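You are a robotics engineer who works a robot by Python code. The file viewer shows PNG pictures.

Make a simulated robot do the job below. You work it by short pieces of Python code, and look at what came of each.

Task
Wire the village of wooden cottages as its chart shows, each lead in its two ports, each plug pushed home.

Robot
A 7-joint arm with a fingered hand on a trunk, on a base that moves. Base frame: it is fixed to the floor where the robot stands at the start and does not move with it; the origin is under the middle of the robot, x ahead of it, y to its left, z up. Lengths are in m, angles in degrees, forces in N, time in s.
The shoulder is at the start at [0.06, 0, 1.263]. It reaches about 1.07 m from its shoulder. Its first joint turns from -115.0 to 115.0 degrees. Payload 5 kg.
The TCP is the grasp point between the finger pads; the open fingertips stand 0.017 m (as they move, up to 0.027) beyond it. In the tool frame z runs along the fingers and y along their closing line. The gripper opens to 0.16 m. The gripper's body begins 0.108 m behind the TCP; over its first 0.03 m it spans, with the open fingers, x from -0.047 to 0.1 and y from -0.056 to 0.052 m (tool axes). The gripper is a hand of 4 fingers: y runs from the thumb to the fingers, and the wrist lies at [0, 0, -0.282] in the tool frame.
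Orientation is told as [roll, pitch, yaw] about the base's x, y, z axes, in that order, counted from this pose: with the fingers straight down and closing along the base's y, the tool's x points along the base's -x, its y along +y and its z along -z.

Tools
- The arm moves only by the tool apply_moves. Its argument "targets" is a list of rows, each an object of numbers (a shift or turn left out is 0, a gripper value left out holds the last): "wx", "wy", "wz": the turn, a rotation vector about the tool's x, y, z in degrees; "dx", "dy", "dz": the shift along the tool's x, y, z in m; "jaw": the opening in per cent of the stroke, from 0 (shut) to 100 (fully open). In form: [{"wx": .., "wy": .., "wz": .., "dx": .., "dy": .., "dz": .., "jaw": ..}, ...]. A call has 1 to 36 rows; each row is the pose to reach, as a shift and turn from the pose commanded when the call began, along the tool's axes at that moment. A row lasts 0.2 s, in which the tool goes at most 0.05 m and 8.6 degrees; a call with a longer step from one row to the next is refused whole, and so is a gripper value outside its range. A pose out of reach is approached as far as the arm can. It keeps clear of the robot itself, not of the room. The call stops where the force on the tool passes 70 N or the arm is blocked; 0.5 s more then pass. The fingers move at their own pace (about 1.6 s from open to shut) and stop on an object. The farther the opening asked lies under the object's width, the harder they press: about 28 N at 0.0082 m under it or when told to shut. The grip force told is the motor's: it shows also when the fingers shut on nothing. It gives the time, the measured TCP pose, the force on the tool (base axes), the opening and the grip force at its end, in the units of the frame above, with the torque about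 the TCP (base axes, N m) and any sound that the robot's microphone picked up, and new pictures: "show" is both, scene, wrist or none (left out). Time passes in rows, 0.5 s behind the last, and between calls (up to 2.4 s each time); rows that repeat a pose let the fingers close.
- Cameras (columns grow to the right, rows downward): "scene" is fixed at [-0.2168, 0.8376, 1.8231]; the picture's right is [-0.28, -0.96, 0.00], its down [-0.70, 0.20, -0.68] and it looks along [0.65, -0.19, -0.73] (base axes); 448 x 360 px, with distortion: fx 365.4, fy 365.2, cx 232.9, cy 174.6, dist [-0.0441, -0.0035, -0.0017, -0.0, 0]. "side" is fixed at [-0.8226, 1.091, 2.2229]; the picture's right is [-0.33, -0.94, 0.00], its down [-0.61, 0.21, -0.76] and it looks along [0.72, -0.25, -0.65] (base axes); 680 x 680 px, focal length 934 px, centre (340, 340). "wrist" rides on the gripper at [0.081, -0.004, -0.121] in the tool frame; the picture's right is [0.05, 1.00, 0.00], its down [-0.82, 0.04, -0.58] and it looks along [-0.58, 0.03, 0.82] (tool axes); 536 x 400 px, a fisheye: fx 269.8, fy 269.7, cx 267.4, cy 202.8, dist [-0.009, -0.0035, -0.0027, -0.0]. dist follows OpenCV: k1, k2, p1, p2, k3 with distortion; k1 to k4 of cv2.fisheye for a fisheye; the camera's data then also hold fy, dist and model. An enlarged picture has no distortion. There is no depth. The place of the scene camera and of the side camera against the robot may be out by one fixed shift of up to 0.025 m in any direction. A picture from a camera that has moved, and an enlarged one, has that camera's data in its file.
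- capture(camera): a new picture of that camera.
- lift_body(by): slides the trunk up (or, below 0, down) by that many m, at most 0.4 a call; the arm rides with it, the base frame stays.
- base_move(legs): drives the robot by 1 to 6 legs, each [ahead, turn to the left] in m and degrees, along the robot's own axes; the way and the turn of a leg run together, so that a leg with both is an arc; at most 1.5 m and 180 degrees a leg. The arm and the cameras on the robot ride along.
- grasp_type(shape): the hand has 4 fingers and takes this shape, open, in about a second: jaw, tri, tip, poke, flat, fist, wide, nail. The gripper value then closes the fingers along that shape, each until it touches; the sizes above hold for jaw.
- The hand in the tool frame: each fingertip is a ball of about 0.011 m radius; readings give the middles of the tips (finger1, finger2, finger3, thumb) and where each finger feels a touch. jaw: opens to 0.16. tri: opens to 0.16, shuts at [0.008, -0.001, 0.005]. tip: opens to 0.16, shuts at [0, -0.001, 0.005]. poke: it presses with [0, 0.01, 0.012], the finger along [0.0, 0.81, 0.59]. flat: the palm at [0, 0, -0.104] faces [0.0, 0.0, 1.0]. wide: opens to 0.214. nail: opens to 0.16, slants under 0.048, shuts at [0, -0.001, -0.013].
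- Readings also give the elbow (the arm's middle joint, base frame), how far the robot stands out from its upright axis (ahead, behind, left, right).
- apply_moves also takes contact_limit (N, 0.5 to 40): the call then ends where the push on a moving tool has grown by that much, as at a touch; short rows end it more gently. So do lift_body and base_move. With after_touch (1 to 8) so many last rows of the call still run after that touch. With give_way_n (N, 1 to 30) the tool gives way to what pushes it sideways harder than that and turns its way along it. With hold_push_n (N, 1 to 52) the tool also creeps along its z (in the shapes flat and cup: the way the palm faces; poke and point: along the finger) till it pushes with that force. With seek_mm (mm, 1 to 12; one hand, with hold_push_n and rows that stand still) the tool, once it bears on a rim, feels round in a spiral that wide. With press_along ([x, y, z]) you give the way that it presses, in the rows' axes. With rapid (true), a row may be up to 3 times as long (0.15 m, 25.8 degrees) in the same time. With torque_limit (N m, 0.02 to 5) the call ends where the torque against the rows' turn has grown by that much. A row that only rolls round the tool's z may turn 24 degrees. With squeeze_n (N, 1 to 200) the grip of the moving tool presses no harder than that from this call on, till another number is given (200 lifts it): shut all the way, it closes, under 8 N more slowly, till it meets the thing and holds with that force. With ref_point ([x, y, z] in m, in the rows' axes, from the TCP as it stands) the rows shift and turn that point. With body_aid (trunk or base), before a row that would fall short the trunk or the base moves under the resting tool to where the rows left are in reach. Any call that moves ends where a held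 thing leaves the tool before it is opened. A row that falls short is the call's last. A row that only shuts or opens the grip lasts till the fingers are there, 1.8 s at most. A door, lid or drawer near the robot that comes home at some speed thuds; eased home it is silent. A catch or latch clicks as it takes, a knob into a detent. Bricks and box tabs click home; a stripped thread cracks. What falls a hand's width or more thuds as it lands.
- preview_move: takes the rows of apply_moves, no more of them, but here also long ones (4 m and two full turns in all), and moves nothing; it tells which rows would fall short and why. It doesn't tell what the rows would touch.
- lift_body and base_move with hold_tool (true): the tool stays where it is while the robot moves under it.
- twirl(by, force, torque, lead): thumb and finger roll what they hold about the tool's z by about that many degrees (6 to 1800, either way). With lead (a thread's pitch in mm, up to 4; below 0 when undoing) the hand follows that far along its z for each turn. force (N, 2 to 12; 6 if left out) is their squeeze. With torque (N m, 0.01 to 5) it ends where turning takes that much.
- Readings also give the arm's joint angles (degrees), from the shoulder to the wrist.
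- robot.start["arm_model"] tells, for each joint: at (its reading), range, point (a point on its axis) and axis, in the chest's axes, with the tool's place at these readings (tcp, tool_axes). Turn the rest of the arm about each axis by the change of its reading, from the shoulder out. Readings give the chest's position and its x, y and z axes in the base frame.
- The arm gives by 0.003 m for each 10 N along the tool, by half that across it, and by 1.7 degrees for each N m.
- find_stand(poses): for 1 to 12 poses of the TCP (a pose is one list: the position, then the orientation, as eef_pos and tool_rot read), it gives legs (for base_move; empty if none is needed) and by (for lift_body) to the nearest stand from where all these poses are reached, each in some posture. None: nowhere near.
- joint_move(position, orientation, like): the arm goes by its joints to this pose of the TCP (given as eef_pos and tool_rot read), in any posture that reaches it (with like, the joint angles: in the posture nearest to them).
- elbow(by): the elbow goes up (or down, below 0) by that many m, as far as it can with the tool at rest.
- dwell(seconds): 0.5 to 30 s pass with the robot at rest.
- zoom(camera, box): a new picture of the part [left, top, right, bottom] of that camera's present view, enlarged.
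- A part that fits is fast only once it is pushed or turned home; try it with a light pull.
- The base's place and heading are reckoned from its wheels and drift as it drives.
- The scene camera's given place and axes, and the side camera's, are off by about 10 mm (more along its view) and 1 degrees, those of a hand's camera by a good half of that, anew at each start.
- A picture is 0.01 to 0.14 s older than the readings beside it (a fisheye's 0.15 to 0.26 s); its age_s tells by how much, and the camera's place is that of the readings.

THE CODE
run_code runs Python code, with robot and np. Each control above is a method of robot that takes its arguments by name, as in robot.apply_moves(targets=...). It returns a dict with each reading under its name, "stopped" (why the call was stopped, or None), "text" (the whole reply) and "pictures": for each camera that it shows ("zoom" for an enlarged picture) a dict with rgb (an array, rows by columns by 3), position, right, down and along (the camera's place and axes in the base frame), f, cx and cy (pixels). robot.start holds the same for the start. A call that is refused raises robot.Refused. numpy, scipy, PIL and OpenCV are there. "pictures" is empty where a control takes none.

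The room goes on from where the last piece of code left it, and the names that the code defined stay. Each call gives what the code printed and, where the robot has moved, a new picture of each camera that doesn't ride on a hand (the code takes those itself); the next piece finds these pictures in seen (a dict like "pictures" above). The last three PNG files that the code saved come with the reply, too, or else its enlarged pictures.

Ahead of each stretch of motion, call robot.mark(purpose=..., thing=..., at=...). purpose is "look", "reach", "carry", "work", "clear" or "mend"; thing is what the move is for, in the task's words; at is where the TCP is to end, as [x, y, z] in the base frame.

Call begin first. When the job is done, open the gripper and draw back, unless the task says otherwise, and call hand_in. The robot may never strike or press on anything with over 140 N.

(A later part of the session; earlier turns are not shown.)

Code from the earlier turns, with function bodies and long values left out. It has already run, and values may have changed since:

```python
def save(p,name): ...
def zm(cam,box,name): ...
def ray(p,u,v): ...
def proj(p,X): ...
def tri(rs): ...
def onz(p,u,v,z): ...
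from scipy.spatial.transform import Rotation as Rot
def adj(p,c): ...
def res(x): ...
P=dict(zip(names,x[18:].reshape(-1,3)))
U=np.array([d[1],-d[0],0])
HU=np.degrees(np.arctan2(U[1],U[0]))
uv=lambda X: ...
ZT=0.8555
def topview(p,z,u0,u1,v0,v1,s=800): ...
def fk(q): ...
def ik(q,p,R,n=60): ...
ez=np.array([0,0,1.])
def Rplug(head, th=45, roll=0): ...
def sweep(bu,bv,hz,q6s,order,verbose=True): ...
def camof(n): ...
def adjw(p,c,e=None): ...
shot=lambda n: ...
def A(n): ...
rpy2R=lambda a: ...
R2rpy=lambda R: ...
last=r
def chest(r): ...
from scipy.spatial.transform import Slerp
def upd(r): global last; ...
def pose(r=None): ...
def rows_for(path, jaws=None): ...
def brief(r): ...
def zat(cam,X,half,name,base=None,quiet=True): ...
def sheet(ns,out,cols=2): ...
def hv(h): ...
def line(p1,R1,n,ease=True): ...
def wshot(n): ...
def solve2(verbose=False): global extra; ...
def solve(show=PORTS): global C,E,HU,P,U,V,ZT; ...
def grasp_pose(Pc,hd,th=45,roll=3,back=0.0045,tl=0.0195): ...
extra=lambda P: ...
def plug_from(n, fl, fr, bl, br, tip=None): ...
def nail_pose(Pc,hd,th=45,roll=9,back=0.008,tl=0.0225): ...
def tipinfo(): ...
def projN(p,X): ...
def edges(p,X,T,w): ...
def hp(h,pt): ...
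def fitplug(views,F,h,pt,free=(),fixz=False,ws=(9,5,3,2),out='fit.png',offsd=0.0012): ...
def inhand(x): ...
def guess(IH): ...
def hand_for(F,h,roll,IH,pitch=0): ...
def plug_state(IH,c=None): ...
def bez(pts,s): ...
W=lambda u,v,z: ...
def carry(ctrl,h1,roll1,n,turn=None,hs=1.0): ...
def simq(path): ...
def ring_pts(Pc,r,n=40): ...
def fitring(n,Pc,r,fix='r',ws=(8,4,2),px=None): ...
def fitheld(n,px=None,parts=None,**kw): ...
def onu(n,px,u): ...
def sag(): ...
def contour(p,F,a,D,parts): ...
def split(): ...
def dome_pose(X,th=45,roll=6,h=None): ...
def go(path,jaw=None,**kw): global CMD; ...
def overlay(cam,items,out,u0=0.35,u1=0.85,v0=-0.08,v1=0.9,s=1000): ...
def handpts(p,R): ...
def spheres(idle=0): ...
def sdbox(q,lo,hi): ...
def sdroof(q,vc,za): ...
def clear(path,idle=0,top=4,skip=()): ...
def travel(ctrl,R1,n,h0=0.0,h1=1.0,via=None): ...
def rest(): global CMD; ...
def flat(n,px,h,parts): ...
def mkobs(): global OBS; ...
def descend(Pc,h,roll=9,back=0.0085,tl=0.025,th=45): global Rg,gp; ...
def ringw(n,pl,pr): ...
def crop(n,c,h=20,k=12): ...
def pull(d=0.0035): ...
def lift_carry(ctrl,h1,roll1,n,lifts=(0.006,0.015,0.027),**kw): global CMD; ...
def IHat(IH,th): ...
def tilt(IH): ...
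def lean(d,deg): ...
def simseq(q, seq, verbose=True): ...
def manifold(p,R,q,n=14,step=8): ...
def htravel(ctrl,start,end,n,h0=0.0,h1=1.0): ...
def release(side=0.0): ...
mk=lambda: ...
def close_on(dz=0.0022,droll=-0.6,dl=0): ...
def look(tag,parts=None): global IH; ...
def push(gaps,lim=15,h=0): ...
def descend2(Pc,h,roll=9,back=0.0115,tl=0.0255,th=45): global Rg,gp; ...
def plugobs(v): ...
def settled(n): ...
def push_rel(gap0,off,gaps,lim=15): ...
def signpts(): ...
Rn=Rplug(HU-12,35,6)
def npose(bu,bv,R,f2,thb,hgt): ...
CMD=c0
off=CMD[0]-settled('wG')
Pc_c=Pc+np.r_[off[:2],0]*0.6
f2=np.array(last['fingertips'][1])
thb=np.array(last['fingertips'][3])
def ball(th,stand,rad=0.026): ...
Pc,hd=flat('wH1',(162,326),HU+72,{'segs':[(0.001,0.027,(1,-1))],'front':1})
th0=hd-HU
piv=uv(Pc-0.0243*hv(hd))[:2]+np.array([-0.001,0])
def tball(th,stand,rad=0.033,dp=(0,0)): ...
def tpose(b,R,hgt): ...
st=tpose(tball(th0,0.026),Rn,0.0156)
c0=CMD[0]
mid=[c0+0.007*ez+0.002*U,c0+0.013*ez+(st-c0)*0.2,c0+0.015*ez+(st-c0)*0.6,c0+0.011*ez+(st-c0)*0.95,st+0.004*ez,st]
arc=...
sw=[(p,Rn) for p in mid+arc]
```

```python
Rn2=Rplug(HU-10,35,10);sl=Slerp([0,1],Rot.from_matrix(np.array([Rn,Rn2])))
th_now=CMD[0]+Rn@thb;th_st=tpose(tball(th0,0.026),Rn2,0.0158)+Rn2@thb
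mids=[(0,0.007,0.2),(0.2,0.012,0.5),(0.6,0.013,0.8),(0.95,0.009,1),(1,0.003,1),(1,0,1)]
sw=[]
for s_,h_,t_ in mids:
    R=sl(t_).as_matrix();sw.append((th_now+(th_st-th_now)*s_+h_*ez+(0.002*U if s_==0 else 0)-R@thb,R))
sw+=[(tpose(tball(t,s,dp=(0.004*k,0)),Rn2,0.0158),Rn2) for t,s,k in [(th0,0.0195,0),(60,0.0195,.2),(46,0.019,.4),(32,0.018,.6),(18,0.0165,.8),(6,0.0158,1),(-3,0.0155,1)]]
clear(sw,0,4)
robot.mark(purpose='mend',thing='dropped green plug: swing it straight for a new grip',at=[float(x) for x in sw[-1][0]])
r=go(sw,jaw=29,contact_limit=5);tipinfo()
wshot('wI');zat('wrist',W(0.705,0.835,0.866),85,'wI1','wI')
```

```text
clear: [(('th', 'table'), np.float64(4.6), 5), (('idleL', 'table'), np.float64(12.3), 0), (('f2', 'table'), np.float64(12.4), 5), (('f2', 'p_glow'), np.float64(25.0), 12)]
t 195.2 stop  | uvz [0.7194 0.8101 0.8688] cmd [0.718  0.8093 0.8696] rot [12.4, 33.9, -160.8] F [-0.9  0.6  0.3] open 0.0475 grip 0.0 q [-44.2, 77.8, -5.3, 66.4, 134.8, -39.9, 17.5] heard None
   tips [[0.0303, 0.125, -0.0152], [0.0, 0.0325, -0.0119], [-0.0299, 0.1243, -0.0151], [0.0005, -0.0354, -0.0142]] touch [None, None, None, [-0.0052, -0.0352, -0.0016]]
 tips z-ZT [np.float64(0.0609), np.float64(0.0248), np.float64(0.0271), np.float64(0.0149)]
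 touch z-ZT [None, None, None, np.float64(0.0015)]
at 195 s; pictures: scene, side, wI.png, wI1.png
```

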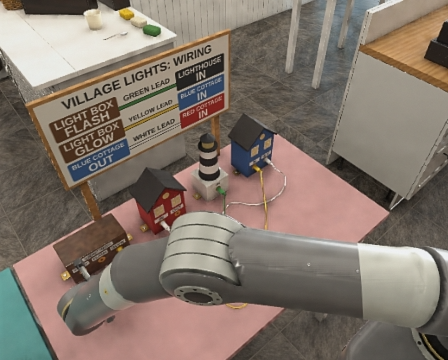

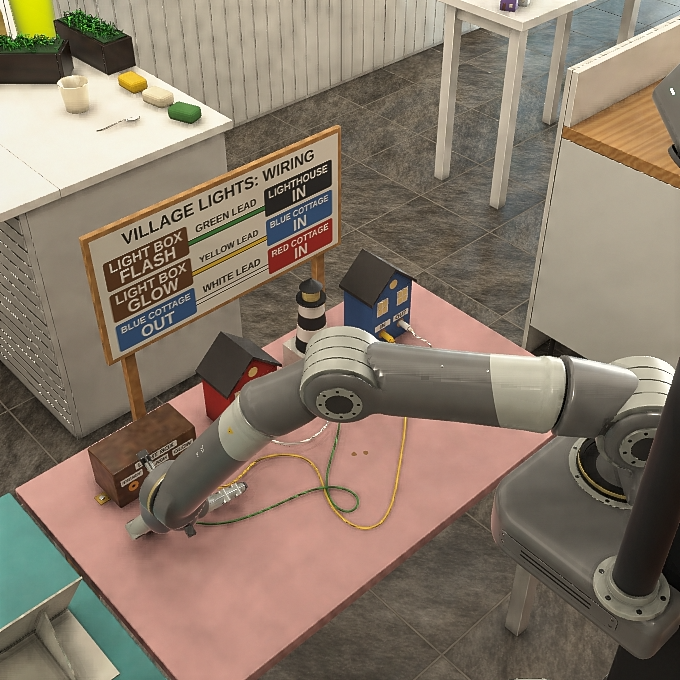

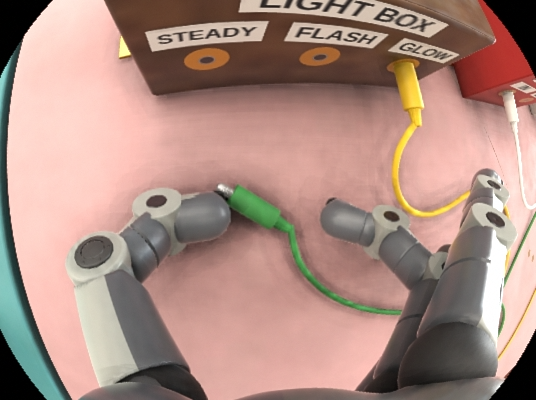

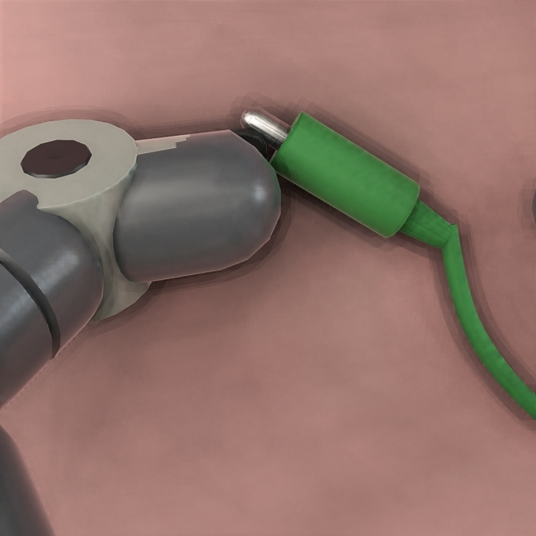

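```python
Pc,hd=flat('wI1',(289,139),HU+47,{'segs':[(0.003,0.027,(1,-1))],'rear':1,'front':1});print(uv(Pc),hd-HU)
print('tail end',uv(Pc-0.0243*hv(hd)),'pin tip',uv(Pc+0.0232*hv(hd)))
print('green w',[tuple(uv(onz(A('wI'),*p,ZT+0.002)).round(3)[:2].tolist()) for p in [(291,230),(296,255),(310,277),(335,298),(365,309),(398,312)]])
print('yellow w',[tuple(uv(onz(A('wI'),*p,ZT+0.002)).round(3)[:2].tolist()) for p in [(397,175),(402,200),(420,214),(445,210),(465,200)]])
print('cmd - camera-based TCP',uv(CMD[0]-settled('wI')),'cmd - reading',uv(CMD[0]-pose()[0]))
cp,cR=chest(last)
for h,uu in [(60,0.665),(75,0.65),(90,0.635),(100,0.63)]:
    g_,R_=nail_pose(W(uu,0.86,0.8658),HU+h,back=0.0115,tl=0.0255)
    pth=line(g_,R_,16);print(h,end=' ');simq(pth);clear([(g_,R_)],0,3,skip=('table',))
```

```text
fit [0.35129, 1.04822, 0.86586, 73.1986, -0.00315] sd [0.0001 0.     0.0001 0.2014 0.0987] cost 4.8 37
[0.7179 0.8219 0.8659] 50.61211346716287
tail end [0.7025 0.8031 0.8659] pin tip [0.7327 0.8399 0.8659]
green w [(0.701, 0.801), (0.686, 0.8), (0.67, 0.793), (0.652, 0.777), (0.637, 0.755), (0.624, 0.725)]
yellow w [(0.725, 0.719), (0.707, 0.717), (0.695, 0.7), (0.693, 0.67), (0.697, 0.64)]
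cmd - camera-based TCP [-0.0007  0.0003  0.0009] cmd - reading [-0.0014 -0.0008  0.0008]
60 end q [-81. 114. -73.  93. 141.  78. -32.] min [-83.  75. -73.  70. 106. -35. -32.] max [-46. 114.  -7.  94. 141.  78.  32.] maxstep [14. 11. 21.  3. 10. 22. 11.]
  clear: [(('idleU', 'box'), np.float64(8.3), 0), (('idleL', 'p_glow'), np.float64(16.0), 0), (('idleL', 'box'), np.float64(23.7), 0)]
75 end q [-75. 115. -75.  90. 134.  94. -49.] min [-82.  75. -75.  70. 108. -34. -49.] max [-46. 115.  -8.  94. 137.  94.  34.] maxstep [16. 10. 24.  4. 12. 24. 14.]
  clear: [(('idleU', 'box'), np.float64(13.8), 0), (('idleL', 'box'), np.float64(18.4), 0), (('idleL', 'p_glow'), np.float64(31.9), 0)]
90 end q [-69. 116. -78.  84. 125. 108. -66.] min [-81.  75. -78.  71. 105. -34. -66.] max [-46. 116.  -8.  95. 135. 108.  32.] maxstep [14. 11. 21.  4. 12. 23. 13.]
  clear: [(('idleL', 'box'), np.float64(20.6), 0), (('idleU', 'box'), np.float64(27.2), 0), (('idleL', 'p_glow'), np.float64(46.1), 0)]
100 end q [-64. 115. -80.  78. 117. 116. -75.] min [-80.  75. -80.  71. 105. -33. -75.] max [-46. 115.  -8.  94. 133. 116.  33.] maxstep [15.  9. 22.  4. 14. 23. 15.]
  clear: [(('idleL', 'box'), np.float64(21.8), 0), (('idleU', 'box'), np.float64(38.0), 0), (('idleL', 'p_glow'), np.float64(51.0), 0)]
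at 195 s; pictures: fit.png
```

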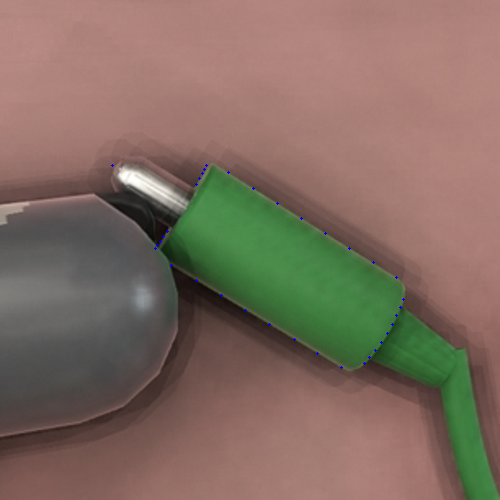

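```python
c0=CMD;pts=[];p=c0[0]+0.0004*ez
for ang,d in [(250,0.006),(246,0.009),(242,0.010),(238,0.010),(234,0.009),(232,0.006)]:
    p=p+d*hv(HU+ang);pts.append((p,c0[1]))
clear(pts,0,4);print(uv(pts[-1][0]+c0[1]@thb))
robot.mark(purpose='mend',thing='dropped green plug: slide it clear of the box for a new grip',at=[float(x) for x in pts[-1][0]])
r=go(pts,jaw=29,contact_limit=5);tipinfo()
wshot('wJ');zat('wrist',W(0.69,0.785,0.866),85,'wJ1','wJ')
```

```text
clear: [(('th', 'table'), np.float64(5.0), 0), (('f2', 'table'), np.float64(12.8), 0), (('idleL', 'table'), np.float64(15.0), 0), (('f2', 'p_glow'), np.float64(15.9), 2)]
[0.6921 0.8039 0.8756]
t 197.7 stop  | uvz [0.6942 0.7666 0.8689] cmd [0.6933 0.7662 0.87  ] rot [12.4, 33.9, -160.9] F [ 0.8 -0.2 -0.6] open 0.0475 grip 0.0 q [-47.4, 73.8, -11.5, 78.7, 129.2, -30.6, 23.3] heard None
   tips [[0.0303, 0.125, -0.0152], [0.0, 0.0325, -0.0119], [-0.0299, 0.1243, -0.0151], [0.0005, -0.0354, -0.0142]] touch None
 tips z-ZT [np.float64(0.061), np.float64(0.0249), np.float64(0.0272), np.float64(0.015)]
at 198 s; pictures: scene, side, wJ.png, wJ1.png
```

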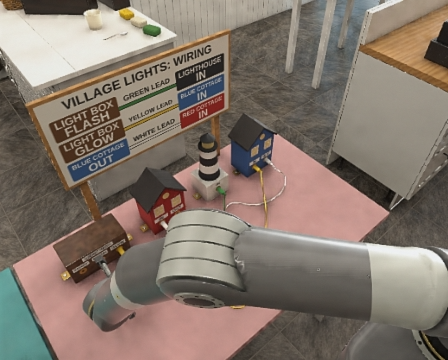

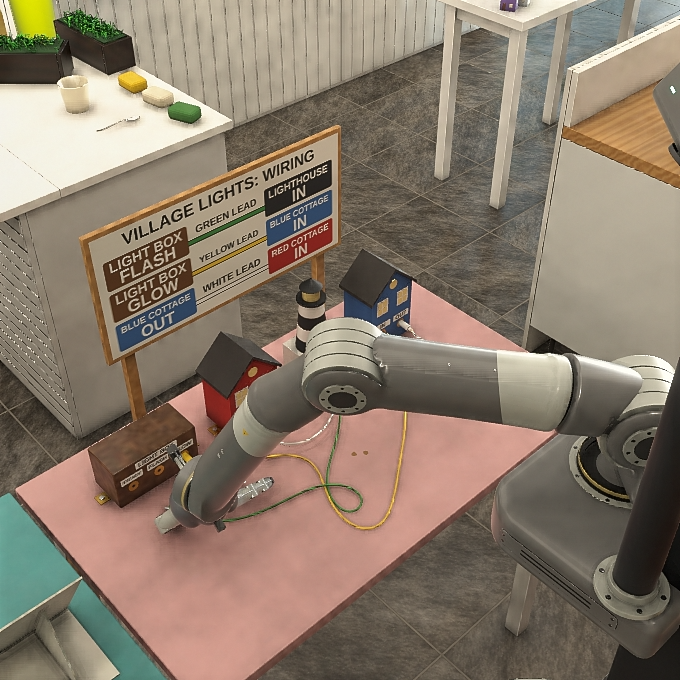

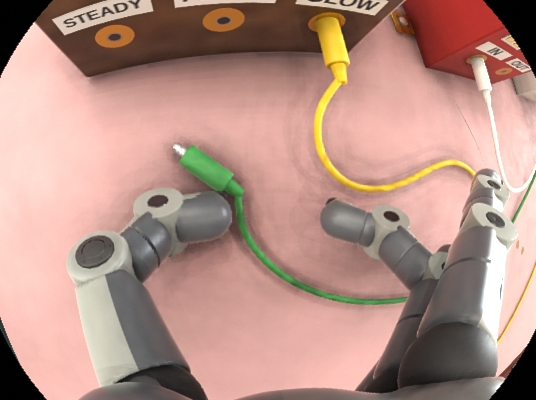

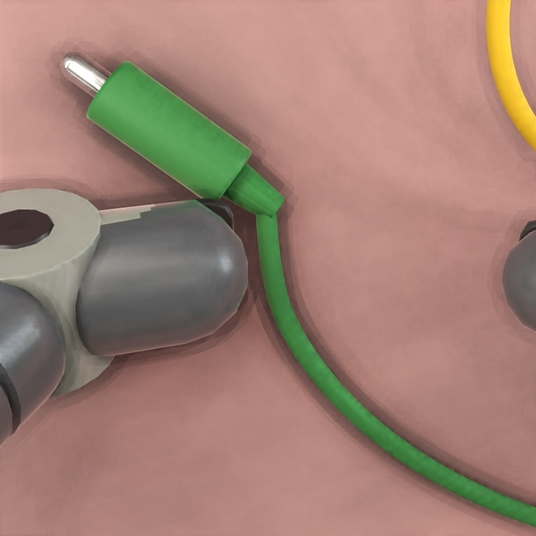

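```python
Pc,hd=flat('wJ1',(112,86),HU+44,{'segs':[(0.001,0.027,(1,-1))],'rear':1,'front':1});print(uv(Pc),hd-HU)
Rb=Rplug(HU-32,33,11);mid_t=np.array([0,-0.002,-0.0135]);thb2=np.array([0,-0.016,-0.0147])
def bpose(b,R,hgt):
    p=W(b[0],b[1],0.88)-R@mid_t;p[2]+=ZT+hgt-(p+R@thb2)[2];return p
t=np.radians(hd-HU);b0=uv(Pc)[:2]+0.024*np.array([np.sin(t),-np.cos(t)])
st=bpose(b0,Rb,0.0158);print(b0)
c0=CMD;up=[(c0[0]+0.007*ez-0.001*U,c0[1]),(c0[0]+0.016*ez,c0[1])];CMD=up[-1]
p1=up+travel([up[-1][0]+0.008*ez+0.015*U,st+0.019*ez],Rb,5);CMD=c0
clear(p1,0,5);clear([(st,Rb)],0,5);clear([(st,Rb)],0.5,5);simq(p1+[(st,Rb)])
print(robot.preview_move(targets=rows_for(p1+[(st,Rb)]))['text'][:60])
for t_ in [[0,.012,-.012],thb2,[0.03,.12,-.011],[-.03,.12,-.011]]:print(uv(st+Rb@np.array(t_)))
```

```text
fit [0.35888, 1.02824, 0.86585, 68.9012, -0.0082] sd [0.0001 0.     0.0001 0.3266 0.1007] cost 5.2 37
[0.7165 0.8013 0.8659] 46.314721099563954
[0.7338 0.7847]
  clear: [(('th', 'table'), np.float64(12.0), 0), (('f2', 'p_glow'), np.float64(13.4), 6), (('th', 'box'), np.float64(18.8), 6), (('f2', 'table'), np.float64(19.8), 0), (('idleL', 'table'), np.float64(22.0), 0)]
  clear: [(('th', 'table'), np.float64(1.0), 0), (('f2', 'p_glow'), np.float64(2.3), 0), (('f2', 'table'), np.float64(9.5), 0), (('idleL', 'table'), np.float64(14.4), 0), (('th', 'box'), np.float64(18.8), 0)]
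  clear: [(('th', 'table'), np.float64(1.6), 0), (('f2', 'p_glow'), np.float64(3.9), 0), (('idleL', 'table'), np.float64(4.2), 0), (('f2', 'table'), np.float64(8.7), 0), (('th', 'box'), np.float64(20.1), 0)]
end q [-39.  87.  -1.  44. 155. -64.  22.] min [-48.  72. -13.  44. 128. -64.  21.] max [-39.  87.  -1.  81. 155. -29.  24.] maxstep [2. 4. 3. 9. 7. 8. 1.]
every row is in reach
fingertips at the last pose, as now be
[0.7271 0.7724 0.8783]
[0.7407 0.7969 0.8752]
[0.6943 0.6714 0.9142]
[0.6483 0.6928 0.8821]
at 198 s; pictures: scene, side, fit.png
```

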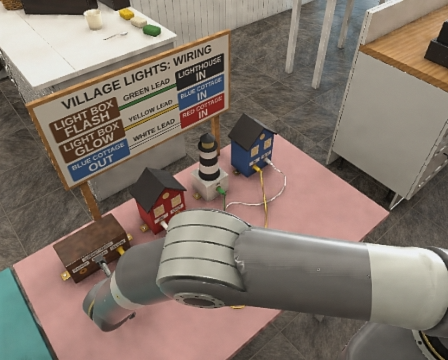

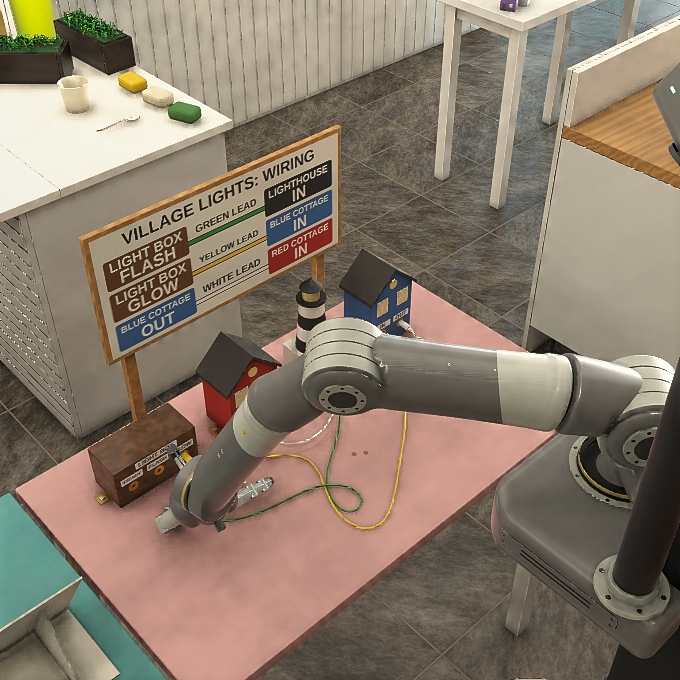

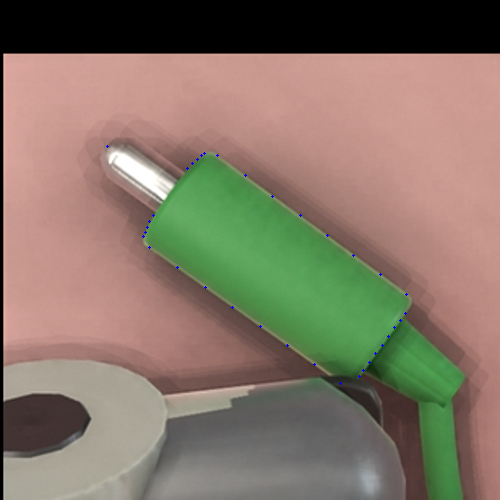

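```python
Rb=Rplug(HU-35,33,10.5);st=bpose(b0+np.array([0.001,0.001]),Rb,0.016)
c0=CMD;CMD=up[-1];p1=up+travel([up[-1][0]+0.008*ez+0.015*U,st+0.018*ez],Rb,6);CMD=c0
clear(p1,0,3);print(robot.preview_move(targets=rows_for(p1+[(st,Rb)]))['text'][:40])
robot.mark(purpose='mend',thing='dropped green plug: roll it clear of the box for a new grip',at=[float(x) for x in st])
r=go(p1,jaw=[29,29,3,3,3,3,3,3],squeeze_n=5);tipinfo()
wshot('wK');zat('wrist',Pc,85,'wK1','wK')
```

```text
clear: [(('th', 'table'), np.float64(12.0), 0), (('th', 'box'), np.float64(13.8), 7), (('f2', 'p_glow'), np.float64(14.1), 7)]
every row is in reach
fingertips at the 
t 200.0 stop  | uvz [0.739  0.7781 0.8838] cmd [0.7385 0.7782 0.8842] rot [12.8, 31.6, 174.3] F [-0.3 -0.6 -0.1] open 0.0058 grip 0.1 q [-35.4, 87.1, 8.6, 41.9, 149.4, -71.8, 27.0] heard None
   tips [[0.0306, 0.1245, -0.0141], [0.0002, 0.01, -0.0139], [-0.0297, 0.123, -0.0139], [0.0, -0.0166, -0.0147]] touch None
 tips z-ZT [np.float64(0.0756), np.float64(0.0379), np.float64(0.0436), np.float64(0.0335)]
at 200 s; pictures: scene, side, wK.png, wK1.png
```

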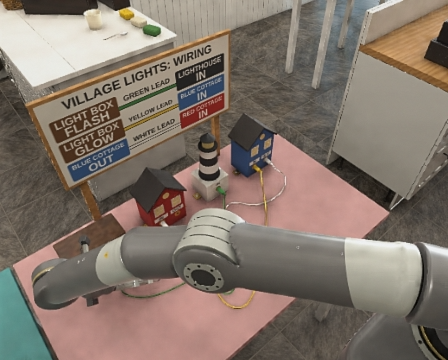

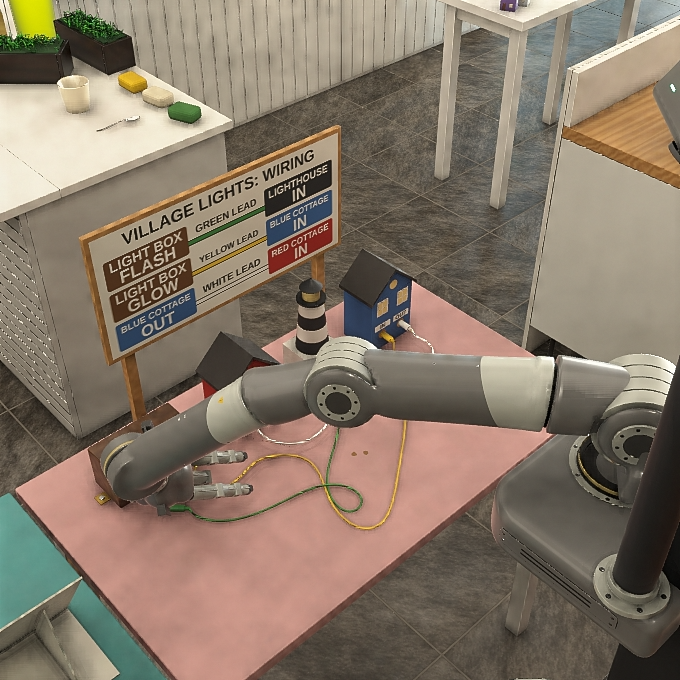

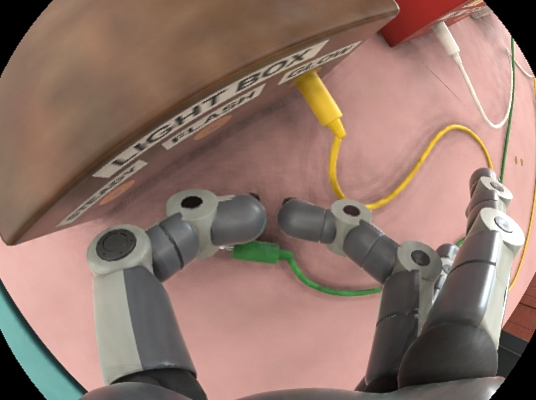

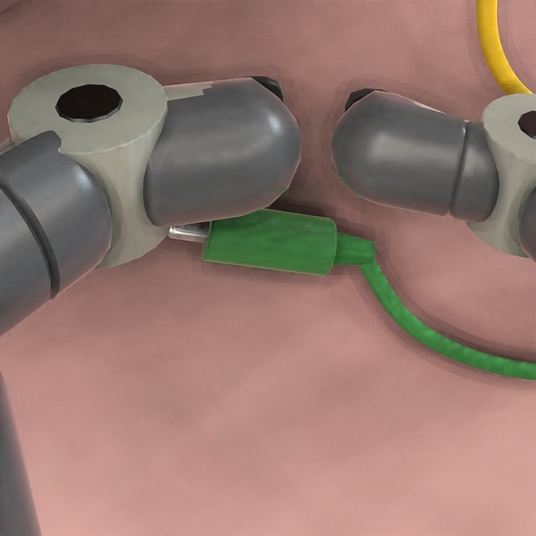

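```python
Pc,hd=flat('wK1',(206,235),HU+46,{'segs':[(0.001,0.027,(-1,)),(0.019,0.027,(1,))],'rear':1});print(uv(Pc),hd-HU)
print('cmd - camera-based TCP',uv(CMD[0]-settled('wK')),'cmd - reading',uv(CMD[0]-pose()[0]))
f2k=np.array(last['fingertips'][1]);thb2=np.array(last['fingertips'][3]);mid_t=(f2k+thb2)/2
Rb2=Rplug(HU-35,33,8.5)
a_=hv(hd);l_=np.cross(ez,a_)
b0=uv(Pc-0.024*l_-0.001*a_)[:2];st=bpose(b0,Rb2,0.0158)
for t_ in (f2k,thb2):
    q_=st+Rb2@t_-Pc;print('s',round(q_@a_,4),'n',round(q_@l_,4),'h',round(q_[2]+Pc[2]-ZT,4))
sw=[(0.5*(CMD[0]+st),Rplug(HU-35,33,9.5)),(st+0.003*ez,Rb2),(st,Rb2)];p=st.copy()
for ang,d in [(138,0.007),(140,0.010),(141,0.013),(142,0.015),(143,0.016),(144,0.016),(145,0.014),(145,0.009),(145,0.004)]:
    p=p+d*hv(HU+ang);sw.append((p,Rb2))
print(uv(sw[-1][0]+Rb2@mid_t),'plug at',uv(sw[-1][0]+Rb2@mid_t+0.015*hv(HU+145)))
clear(sw,0,5);simq(sw)
```

```text
fit [0.36004, 1.02924, 0.86586, 69.33878, 0.00276] sd [0.0001 0.0001 0.0001 0.2961 0.1001] cost 4.8 27
[0.718  0.8017 0.8659] 46.75229706573515
cmd - camera-based TCP [-0.0005  0.0008  0.0002] cmd - reading [-0.0005  0.      0.0004]
s -0.014 n -0.0262 h 0.0192
s 0.012 n -0.0218 h 0.0158
[0.6522 0.8475 0.8769] plug at [0.6399 0.8561 0.8769]
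  clear: [(('th', 'table'), np.float64(1.4), 2), (('f2', 'p_glow'), np.float64(2.5), 2), (('f2', 'table'), np.float64(8.0), 2), (('idleL', 'table'), np.float64(8.3), 2), (('th', 'box'), np.float64(14.3), 0)]
end q [-44.  84.   7.  53. 148. -68.  39.] min [-44.  84.   7.  44. 147. -68.  28.] max [-36.  87.   8.  53. 148. -66.  39.] maxstep [1. 1. 0. 1. 1. 2. 2.]
at 200 s; pictures: fit.png
```

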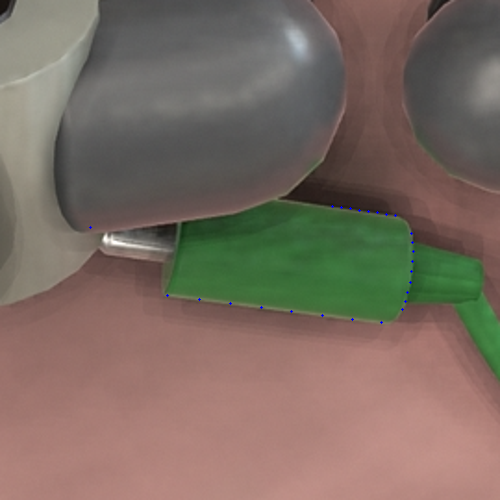

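```python
robot.mark(purpose='mend',thing='dropped green plug: roll it clear of the box for a new grip',at=[float(x) for x in sw[-1][0]])
r=go(sw,jaw=3,contact_limit=5);tipinfo()
wshot('wL');zat('wrist',W(0.64,0.856,0.866),85,'wL1','wL')
```

```text
t 205.5 stop  | uvz [0.6569 0.8403 0.8659] cmd [0.6556 0.839  0.8655] rot [10.9, 32.0, 173.3] F [0.5 0.6 0.6] open 0.0045 grip 0.0 q [-41.8, 84.1, 10.8, 51.7, 145.7, -70.6, 39.5] heard None
   tips [[0.03, 0.1251, -0.0148], [0.0002, 0.0129, -0.0111], [-0.0303, 0.1255, -0.0152], [0.0005, -0.0153, -0.0133]] touch [None, [-0.0088, 0.0124, -0.0072], None, None]
 tips z-ZT [np.float64(0.0548), np.float64(0.0179), np.float64(0.0232), np.float64(0.0154)]
 touch z-ZT [None, np.float64(0.0098), None, None]
at 206 s; pictures: scene, side, wL.png, wL1.png
```

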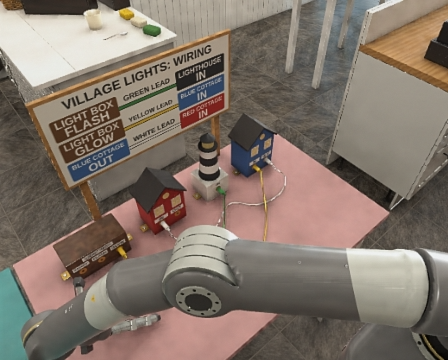

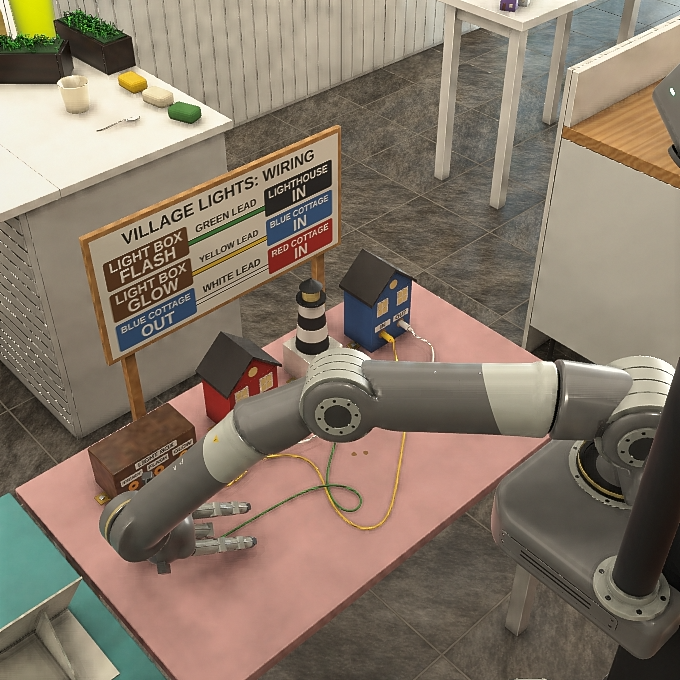

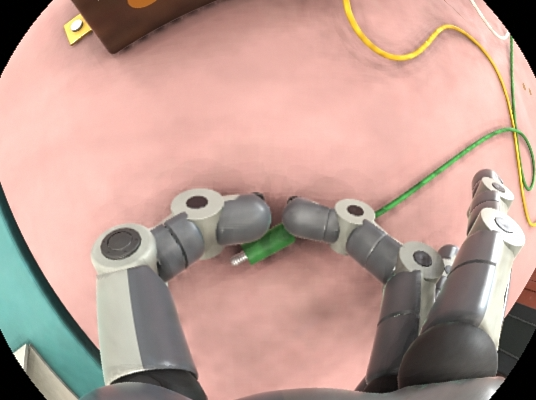

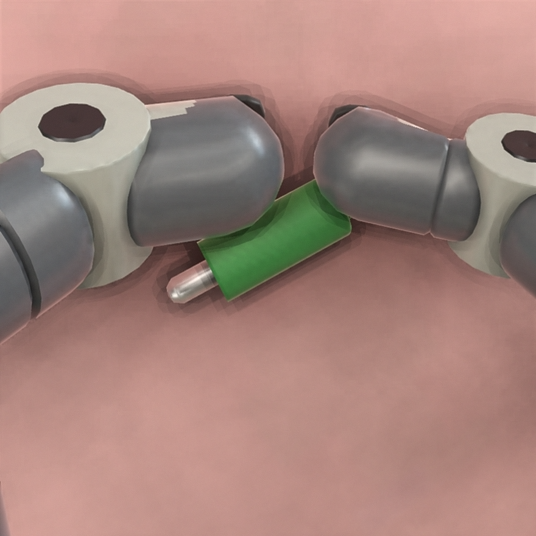

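```python
Pc,hd=flat('wL1',(216,272),HU+84,{'segs':[(0.001,0.026,(-1,))],'front':1,'pin':0.001});print(uv(Pc),hd-HU)
gp3,Rg3=nail_pose(Pc,hd,back=0.0115,tl=0.0255);hov=gp3+0.03*ez
c0=CMD;up=[(c0[0]+0.006*ez+0.002*hv(HU-35),c0[1]),(c0[0]+0.017*ez+0.002*hv(HU-35),c0[1])];CMD=up[-1]
tr=htravel([up[-1][0]+0.025*ez,hov+0.015*ez,hov],(HU-35,33,8.5),(hd,45,9),20,0,1);CMD=c0
path=up+tr
rs=[np.degrees(np.linalg.norm(Rot.from_matrix(path[i][1].T@path[i+1][1]).as_rotvec())) for i in range(len(path)-1)];print('max turn',max(rs))
clear(tr,0,5);clear([(gp3,Rg3)],0,3,skip=('table',));clear([(gp3,Rg3)],0.7,3,skip=('table',))
cp,cR=chest(last);q=np.array(last['joint angles'])
for i,(p,R) in enumerate(path+[(gp3,Rg3)]):
    q,e=ik(q,cR.T@(p-cp),cR.T@R)
    if i%2==0:print(i,q.round(),'elbow',uv(cp+cR@fk(q)[3][3]).round(2))
print(robot.preview_move(targets=rows_for(path+[(gp3,Rg3)]))['text'])
```

```text
fit [0.25982, 1.04792, 0.86586, 106.68537, 0.0013] sd [0.0001 0.     0.0001 0.19   0.0999] cost 2.7 26
[0.6409 0.8536 0.8659] 84.09888645471895
max turn 7.579060865973222
  clear: [(('idleL', 'p_glow'), np.float64(14.2), 13), (('idleL', 'box'), np.float64(18.7), 19), (('th', 'table'), np.float64(20.4), 0), (('idleU', 'box'), np.float64(21.0), 19), (('f2', 'table'), np.float64(27.1), 0)]
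  clear: [(('idleL', 'box'), np.float64(18.7), 0), (('idleU', 'box'), np.float64(21.0), 0), (('idleL', 'p_glow'), np.float64(34.4), 0)]
  clear: [(('idleL', 'box'), np.float64(36.4), 0), (('idleL', 'p_glow'), np.float64(36.5), 0), (('idleU', 'box'), np.float64(38.6), 0)]
0 [-42.  83.  10.  54. 145. -69.  40.] elbow [0.36 0.72 1.36]
2 [-42.  80.  10.  59. 142. -66.  39.] elbow [0.36 0.72 1.38]
4 [-42.  76.   8.  68. 133. -58.  37.] elbow [0.36 0.72 1.41]
6 [-43.  71.   5.  77. 120. -47.  36.] elbow [0.35 0.72 1.44]
8 [-46.  68.   0.  87. 101. -35.  39.] elbow [0.34 0.72 1.46]
10 [-45.  65.  -3.  94.  69. -27.  56.] elbow [0.34 0.71 1.48]
12 [-34.  64.   6. 100.  40. -32.  64.] elbow [0.38 0.66 1.48]
14 [-23.  65.  13. 102.  16. -32.  64.] elbow [0.41 0.6  1.48]
16 [-12.  67.  20. 100.  -7. -27.  62.] elbow [0.44 0.54 1.46]
18 [ -2.  72.  29.  97. -30. -18.  59.] elbow [0.46 0.48 1.44]
20 [ 10.  81.  43.  92. -54.  -3.  55.] elbow [0.46 0.41 1.38]
22 [ 15.  91.  50.  87. -63.   6.  47.] elbow [0.46 0.38 1.32]
every row is in reach
fingertips at the last pose, as now bent (base frame): [[0.377, 1.077, 0.92], [0.279, 1.029, 0.88], [0.395, 1.038, 0.878], [0.253, 1.019, 0.878]]
at 206 s; pictures: scene, side, fit.png
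```

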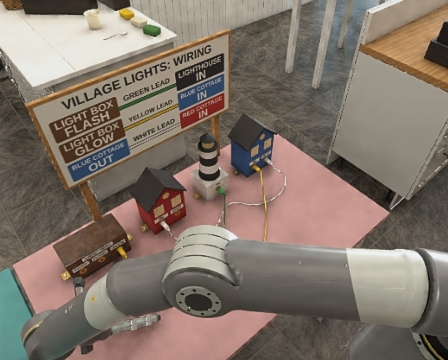

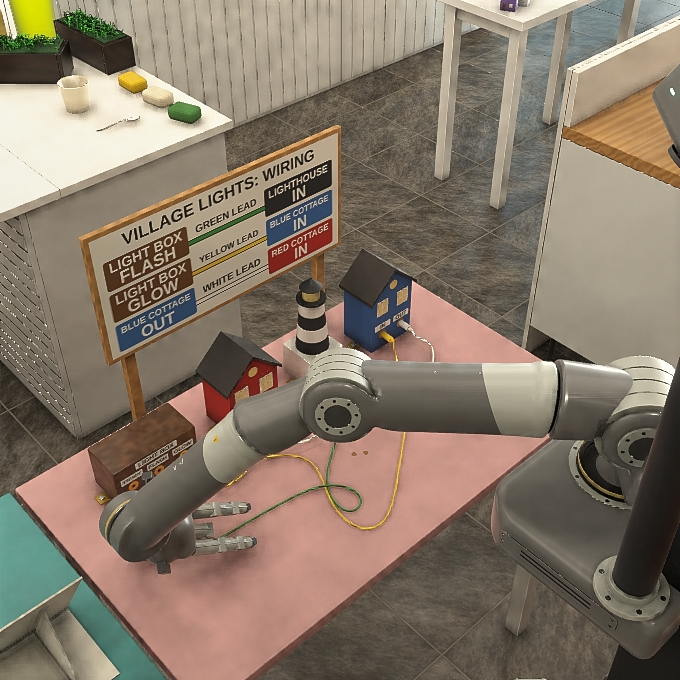

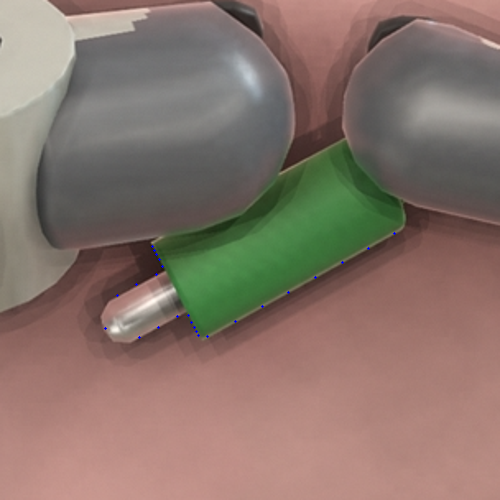

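```python
robot.mark(purpose='mend',thing='dropped green plug: come round behind it for a new grip',at=[float(x) for x in hov])
r=go(path[:5],jaw=[3,3,14,14,14],squeeze_n=5)
wshot('wM');zat('wrist',Pc,85,'wM1','wM');print(proj(A('wM1'),Pc+0.0142*hv(hd)))
```

```text
t 207.0 stop  | uvz [0.6578 0.8387 0.8897] cmd [0.6567 0.8383 0.8898] rot [10.5, 33.3, -174.2] F [ 0.3 -1.   0. ] open 0.0204 grip 0.1 q [-41.8, 75.8, 9.0, 66.9, 133.5, -58.6, 36.1] heard None
   tips [[0.03, 0.1251, -0.0148], [0.0, 0.0213, -0.0115], [-0.0303, 0.1255, -0.0152], [0.0004, -0.0242, -0.014]] touch None
[211.9428 269.627 ]
at 207 s; pictures: scene, side, wM.png, wM1.png
```

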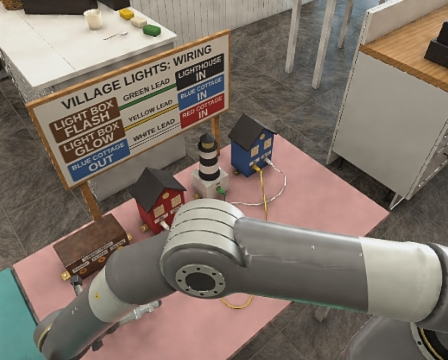

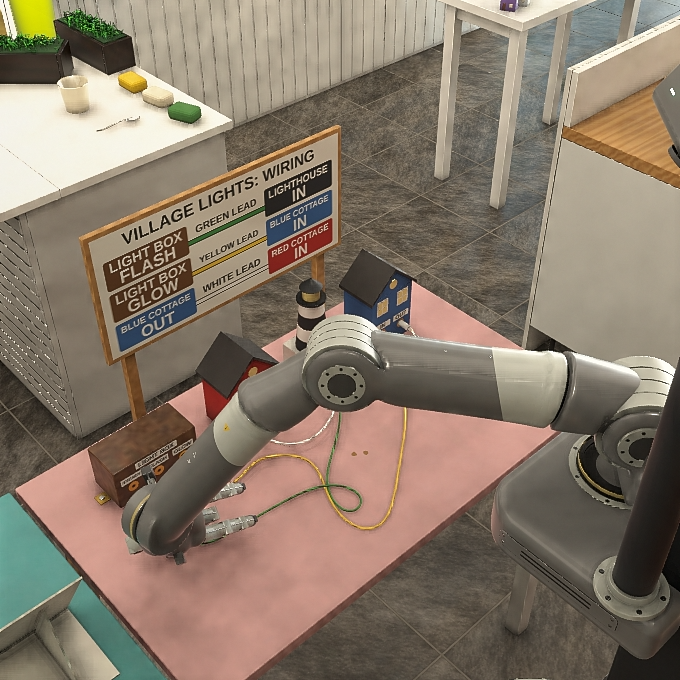

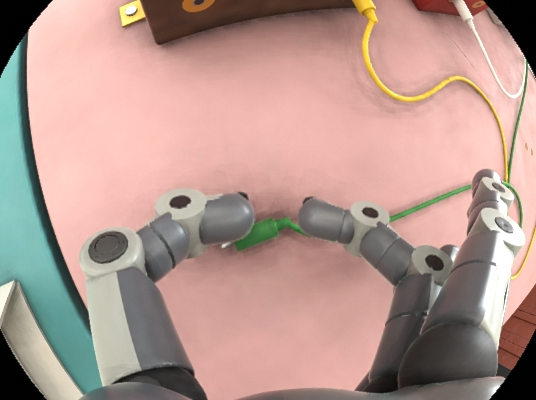

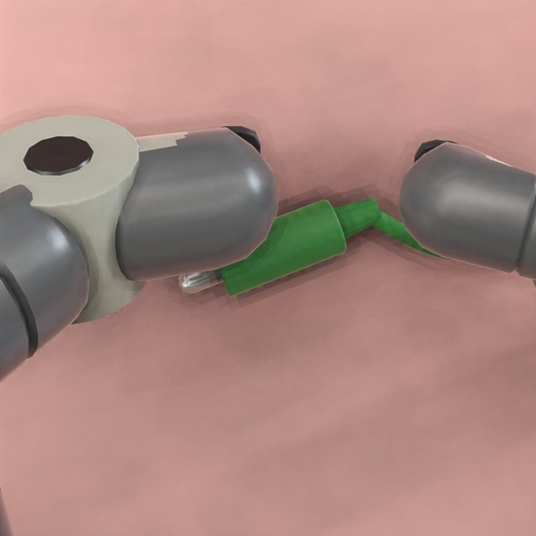

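```python
Pc,hd=flat('wM1',(222,272),HU+88,{'segs':[(0.001,0.027,(-1,)),(0.018,0.027,(1,))],'rear':1});print(uv(Pc),hd-HU)
gp3,Rg3=nail_pose(Pc,hd,back=0.0115,tl=0.0255);hov=gp3+0.03*ez
F_,h_,r_,p_=plug_state((np.zeros(3),np.array([np.cos(np.radians(34.2)),0,np.sin(np.radians(34.2))])));print(h_-HU,r_,p_)
tr=htravel([CMD[0]+0.022*ez-0.008*U,hov+0.018*ez-0.004*U,hov],(h_,34.2,r_),(hd,45,9),19,0,1)
rs=[np.degrees(np.linalg.norm(Rot.from_matrix(a[1].T@b[1]).as_rotvec())) for a,b in zip([CMD]+tr[:-1],tr)];print('max turn',max(rs))
clear(tr,0,4);clear([(gp3,Rg3)],0,3,skip=('table',))
print(robot.preview_move(targets=rows_for(tr+[(gp3,Rg3)]))['text'])
```

```text
fit [0.25971, 1.04661, 0.86587, 111.9175, -0.00239] sd [0.0002 0.0001 0.0001 0.4638 0.1   ] cost 2.6 27
[0.6416 0.8524 0.8659] 89.33101611701915
-22.440362472099544 8.552692839201784 0.06378272900445824
max turn 7.4903865756194685
  clear: [(('idleL', 'box'), np.float64(14.4), 18), (('idleL', 'p_glow'), np.float64(16.2), 11), (('idleU', 'box'), np.float64(20.4), 17), (('th', 'table'), np.float64(27.4), 0)]
  clear: [(('idleL', 'box'), np.float64(14.4), 0), (('idleU', 'box'), np.float64(20.5), 0), (('idleL', 'p_glow'), np.float64(37.4), 0)]
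every row is in reach
fingertips at the last pose, as now bent (base frame): [[0.374, 1.086, 0.92], [0.288, 1.032, 0.881], [0.395, 1.049, 0.878], [0.247, 1.014, 0.876]]
at 207 s; pictures: scene, side, fit.png
```

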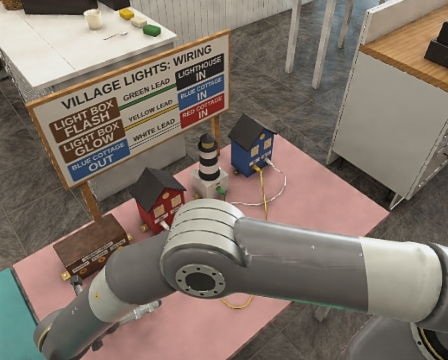

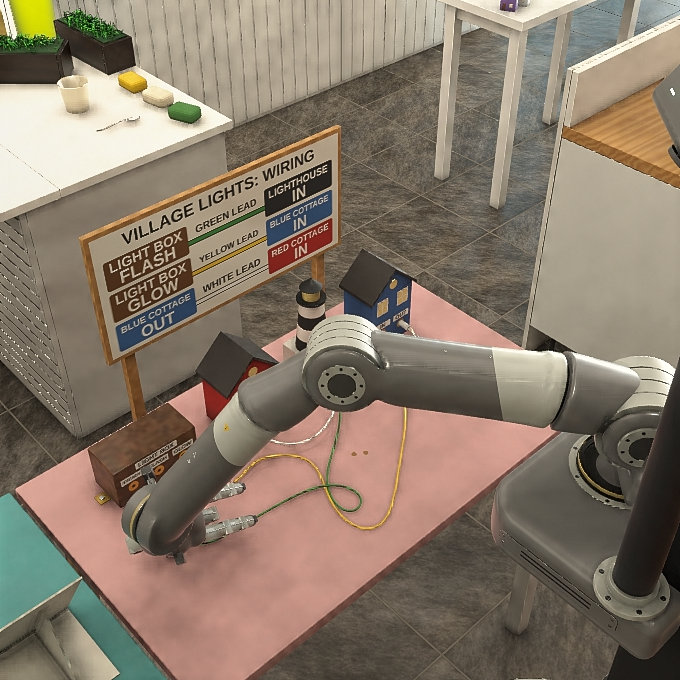

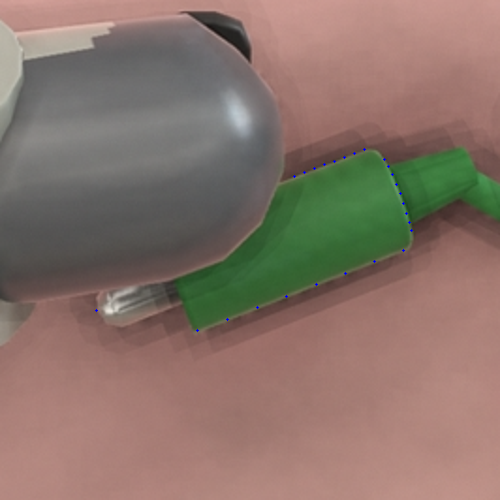

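```python
hov2=hov-0.006*U
tr=htravel([CMD[0]+0.022*ez-0.014*U,hov2+0.018*ez-0.008*U,hov2],(h_,34.2,r_),(hd,45,9),20,0,1)
clear(tr,0,3)
robot.mark(purpose='mend',thing='dropped green plug: come round behind it for a new grip',at=[float(x) for x in hov2])
r=go(tr+[tr[-1]],jaw=14)
wshot('wN');zat('wrist',Pc,75,'wN1','wN');print(proj(A('wN1'),Pc+0.0142*hv(hd)))
```

```text
clear: [(('idleL', 'p_glow'), np.float64(19.4), 12), (('idleL', 'box'), np.float64(20.4), 19), (('idleU', 'box'), np.float64(26.5), 19)]
t 211.5 stop  | uvz [0.6367 0.8503 0.8997] cmd [0.6355 0.8505 0.8992] rot [11.8, 44.3, -60.1] F [ 0.2 -0.2 -0.4] open 0.0205 grip 0.1 q [17.9, 90.7, 54.9, 87.7, -54.0, 14.6, 28.3] heard None
   tips [[0.03, 0.1251, -0.0148], [0.0, 0.0213, -0.0115], [-0.0303, 0.1255, -0.0152], [0.0004, -0.0242, -0.014]] touch None
[268.7709 197.6896]
at 212 s; pictures: scene, side, wN.png, wN1.png
```

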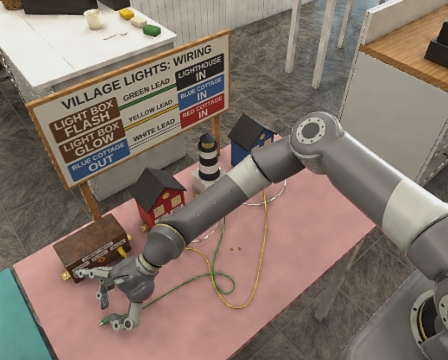

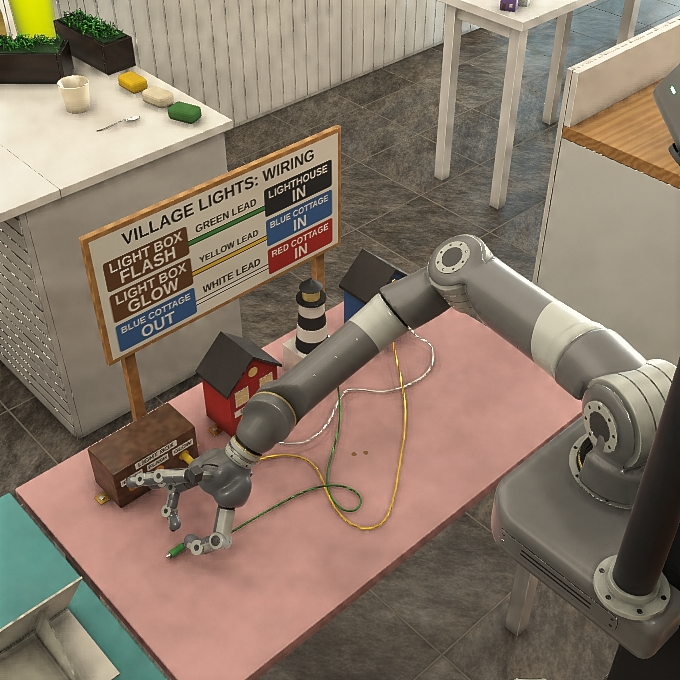

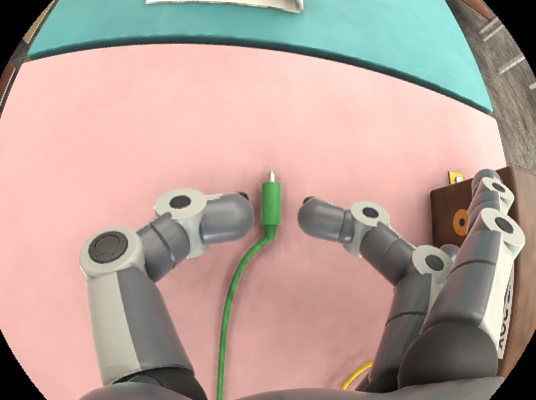

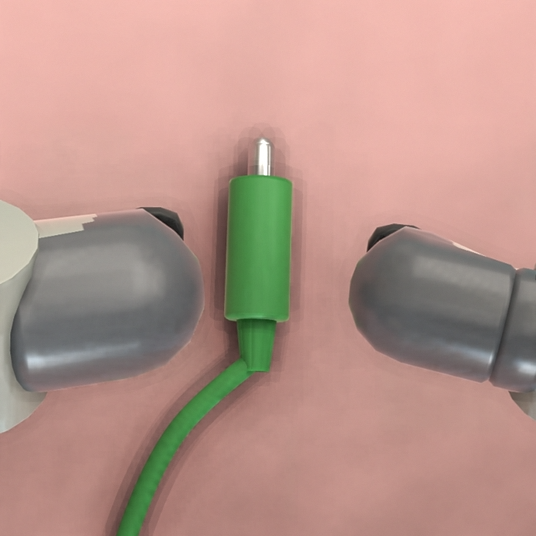

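```python
Pc,hd=flat('wN1',(261,182),hd,{'segs':[(0.001,0.027,(1,-1))],'front':1,'rear':1});print(uv(Pc),hd-HU)
print('cmd - camera-based TCP',uv(CMD[0]-settled('wN')),'cmd - reading',uv(CMD[0]-pose()[0]))
gp3,Rg3=nail_pose(Pc,hd,back=0.0115,tl=0.0255)
clear([(gp3,Rg3)],0,3,skip=('table',))
c0=CMD;CMD=(gp3,Rg3);IH=(np.array([0.0118,-0.0017,0.0128]),np.array([0.7564,0.0,0.654]));IH=IHat(IH,39);Pr=P['flash'].copy();ROLL=38
car=lift_carry([W(0.645,0.85,0.915),W(0.67,0.80,0.925),W(0.72,0.787,0.91),Pr-0.024*U+0.002*ez],HU,ROLL,18,hs=0.95,lifts=(0.006,0.015))
CMD=c0
rs=[np.degrees(np.linalg.norm(Rot.from_matrix(a[1].T@b[1]).as_rotvec())) for a,b in zip(car[:-1],car[1:])];print('max turn',max(rs))
clear(car[2:],1,5)
ins=[hand_for(Pr+0.006*U,HU,ROLL,IH)]
simq([(gp3,Rg3)]+car+ins);print(robot.preview_move(targets=rows_for([(gp3,Rg3)]+car+ins))['text'])
```

```text
fit [0.25693, 1.0487, 0.8659, 111.80373, 0.02004] sd [0.0001 0.     0.0001 0.2069 0.1054] cost 8.8 37
[0.6398 0.8554 0.8659] 89.21724639402235
cmd - camera-based TCP [-0.0007 -0.0006 -0.0013] cmd - reading [-0.0012  0.0002 -0.0005]
  clear: [(('idleL', 'box'), np.float64(16.3), 0), (('idleU', 'box'), np.float64(22.3), 0), (('idleL', 'p_glow'), np.float64(40.6), 0)]
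max turn 7.023091163118362
  clear: [(('idleL', 'table'), np.float64(10.1), 0), (('idleU', 'box'), np.float64(13.8), 17), (('th', 'table'), np.float64(16.7), 17), (('idleL', 'p_glow'), np.float64(17.5), 6), (('f2', 'table'), np.float64(28.1), 0)]
end q [-39.  90.   8.  43. 125. -72.   2.] min [-42.  65.   2.  43. -55. -72.   2.] max [ 18.  95.  55. 106. 125.  15.  53.] maxstep [ 7.  7.  9. 10. 14. 11. 10.]
every row is in reach
fingertips at the last pose, as now bent (base frame): [[0.464, 0.958, 1.001], [0.418, 1.013, 0.92], [0.429, 0.919, 0.972], [0.402, 1.046, 0.894]]
at 212 s; pictures: scene, side, fit.png
```

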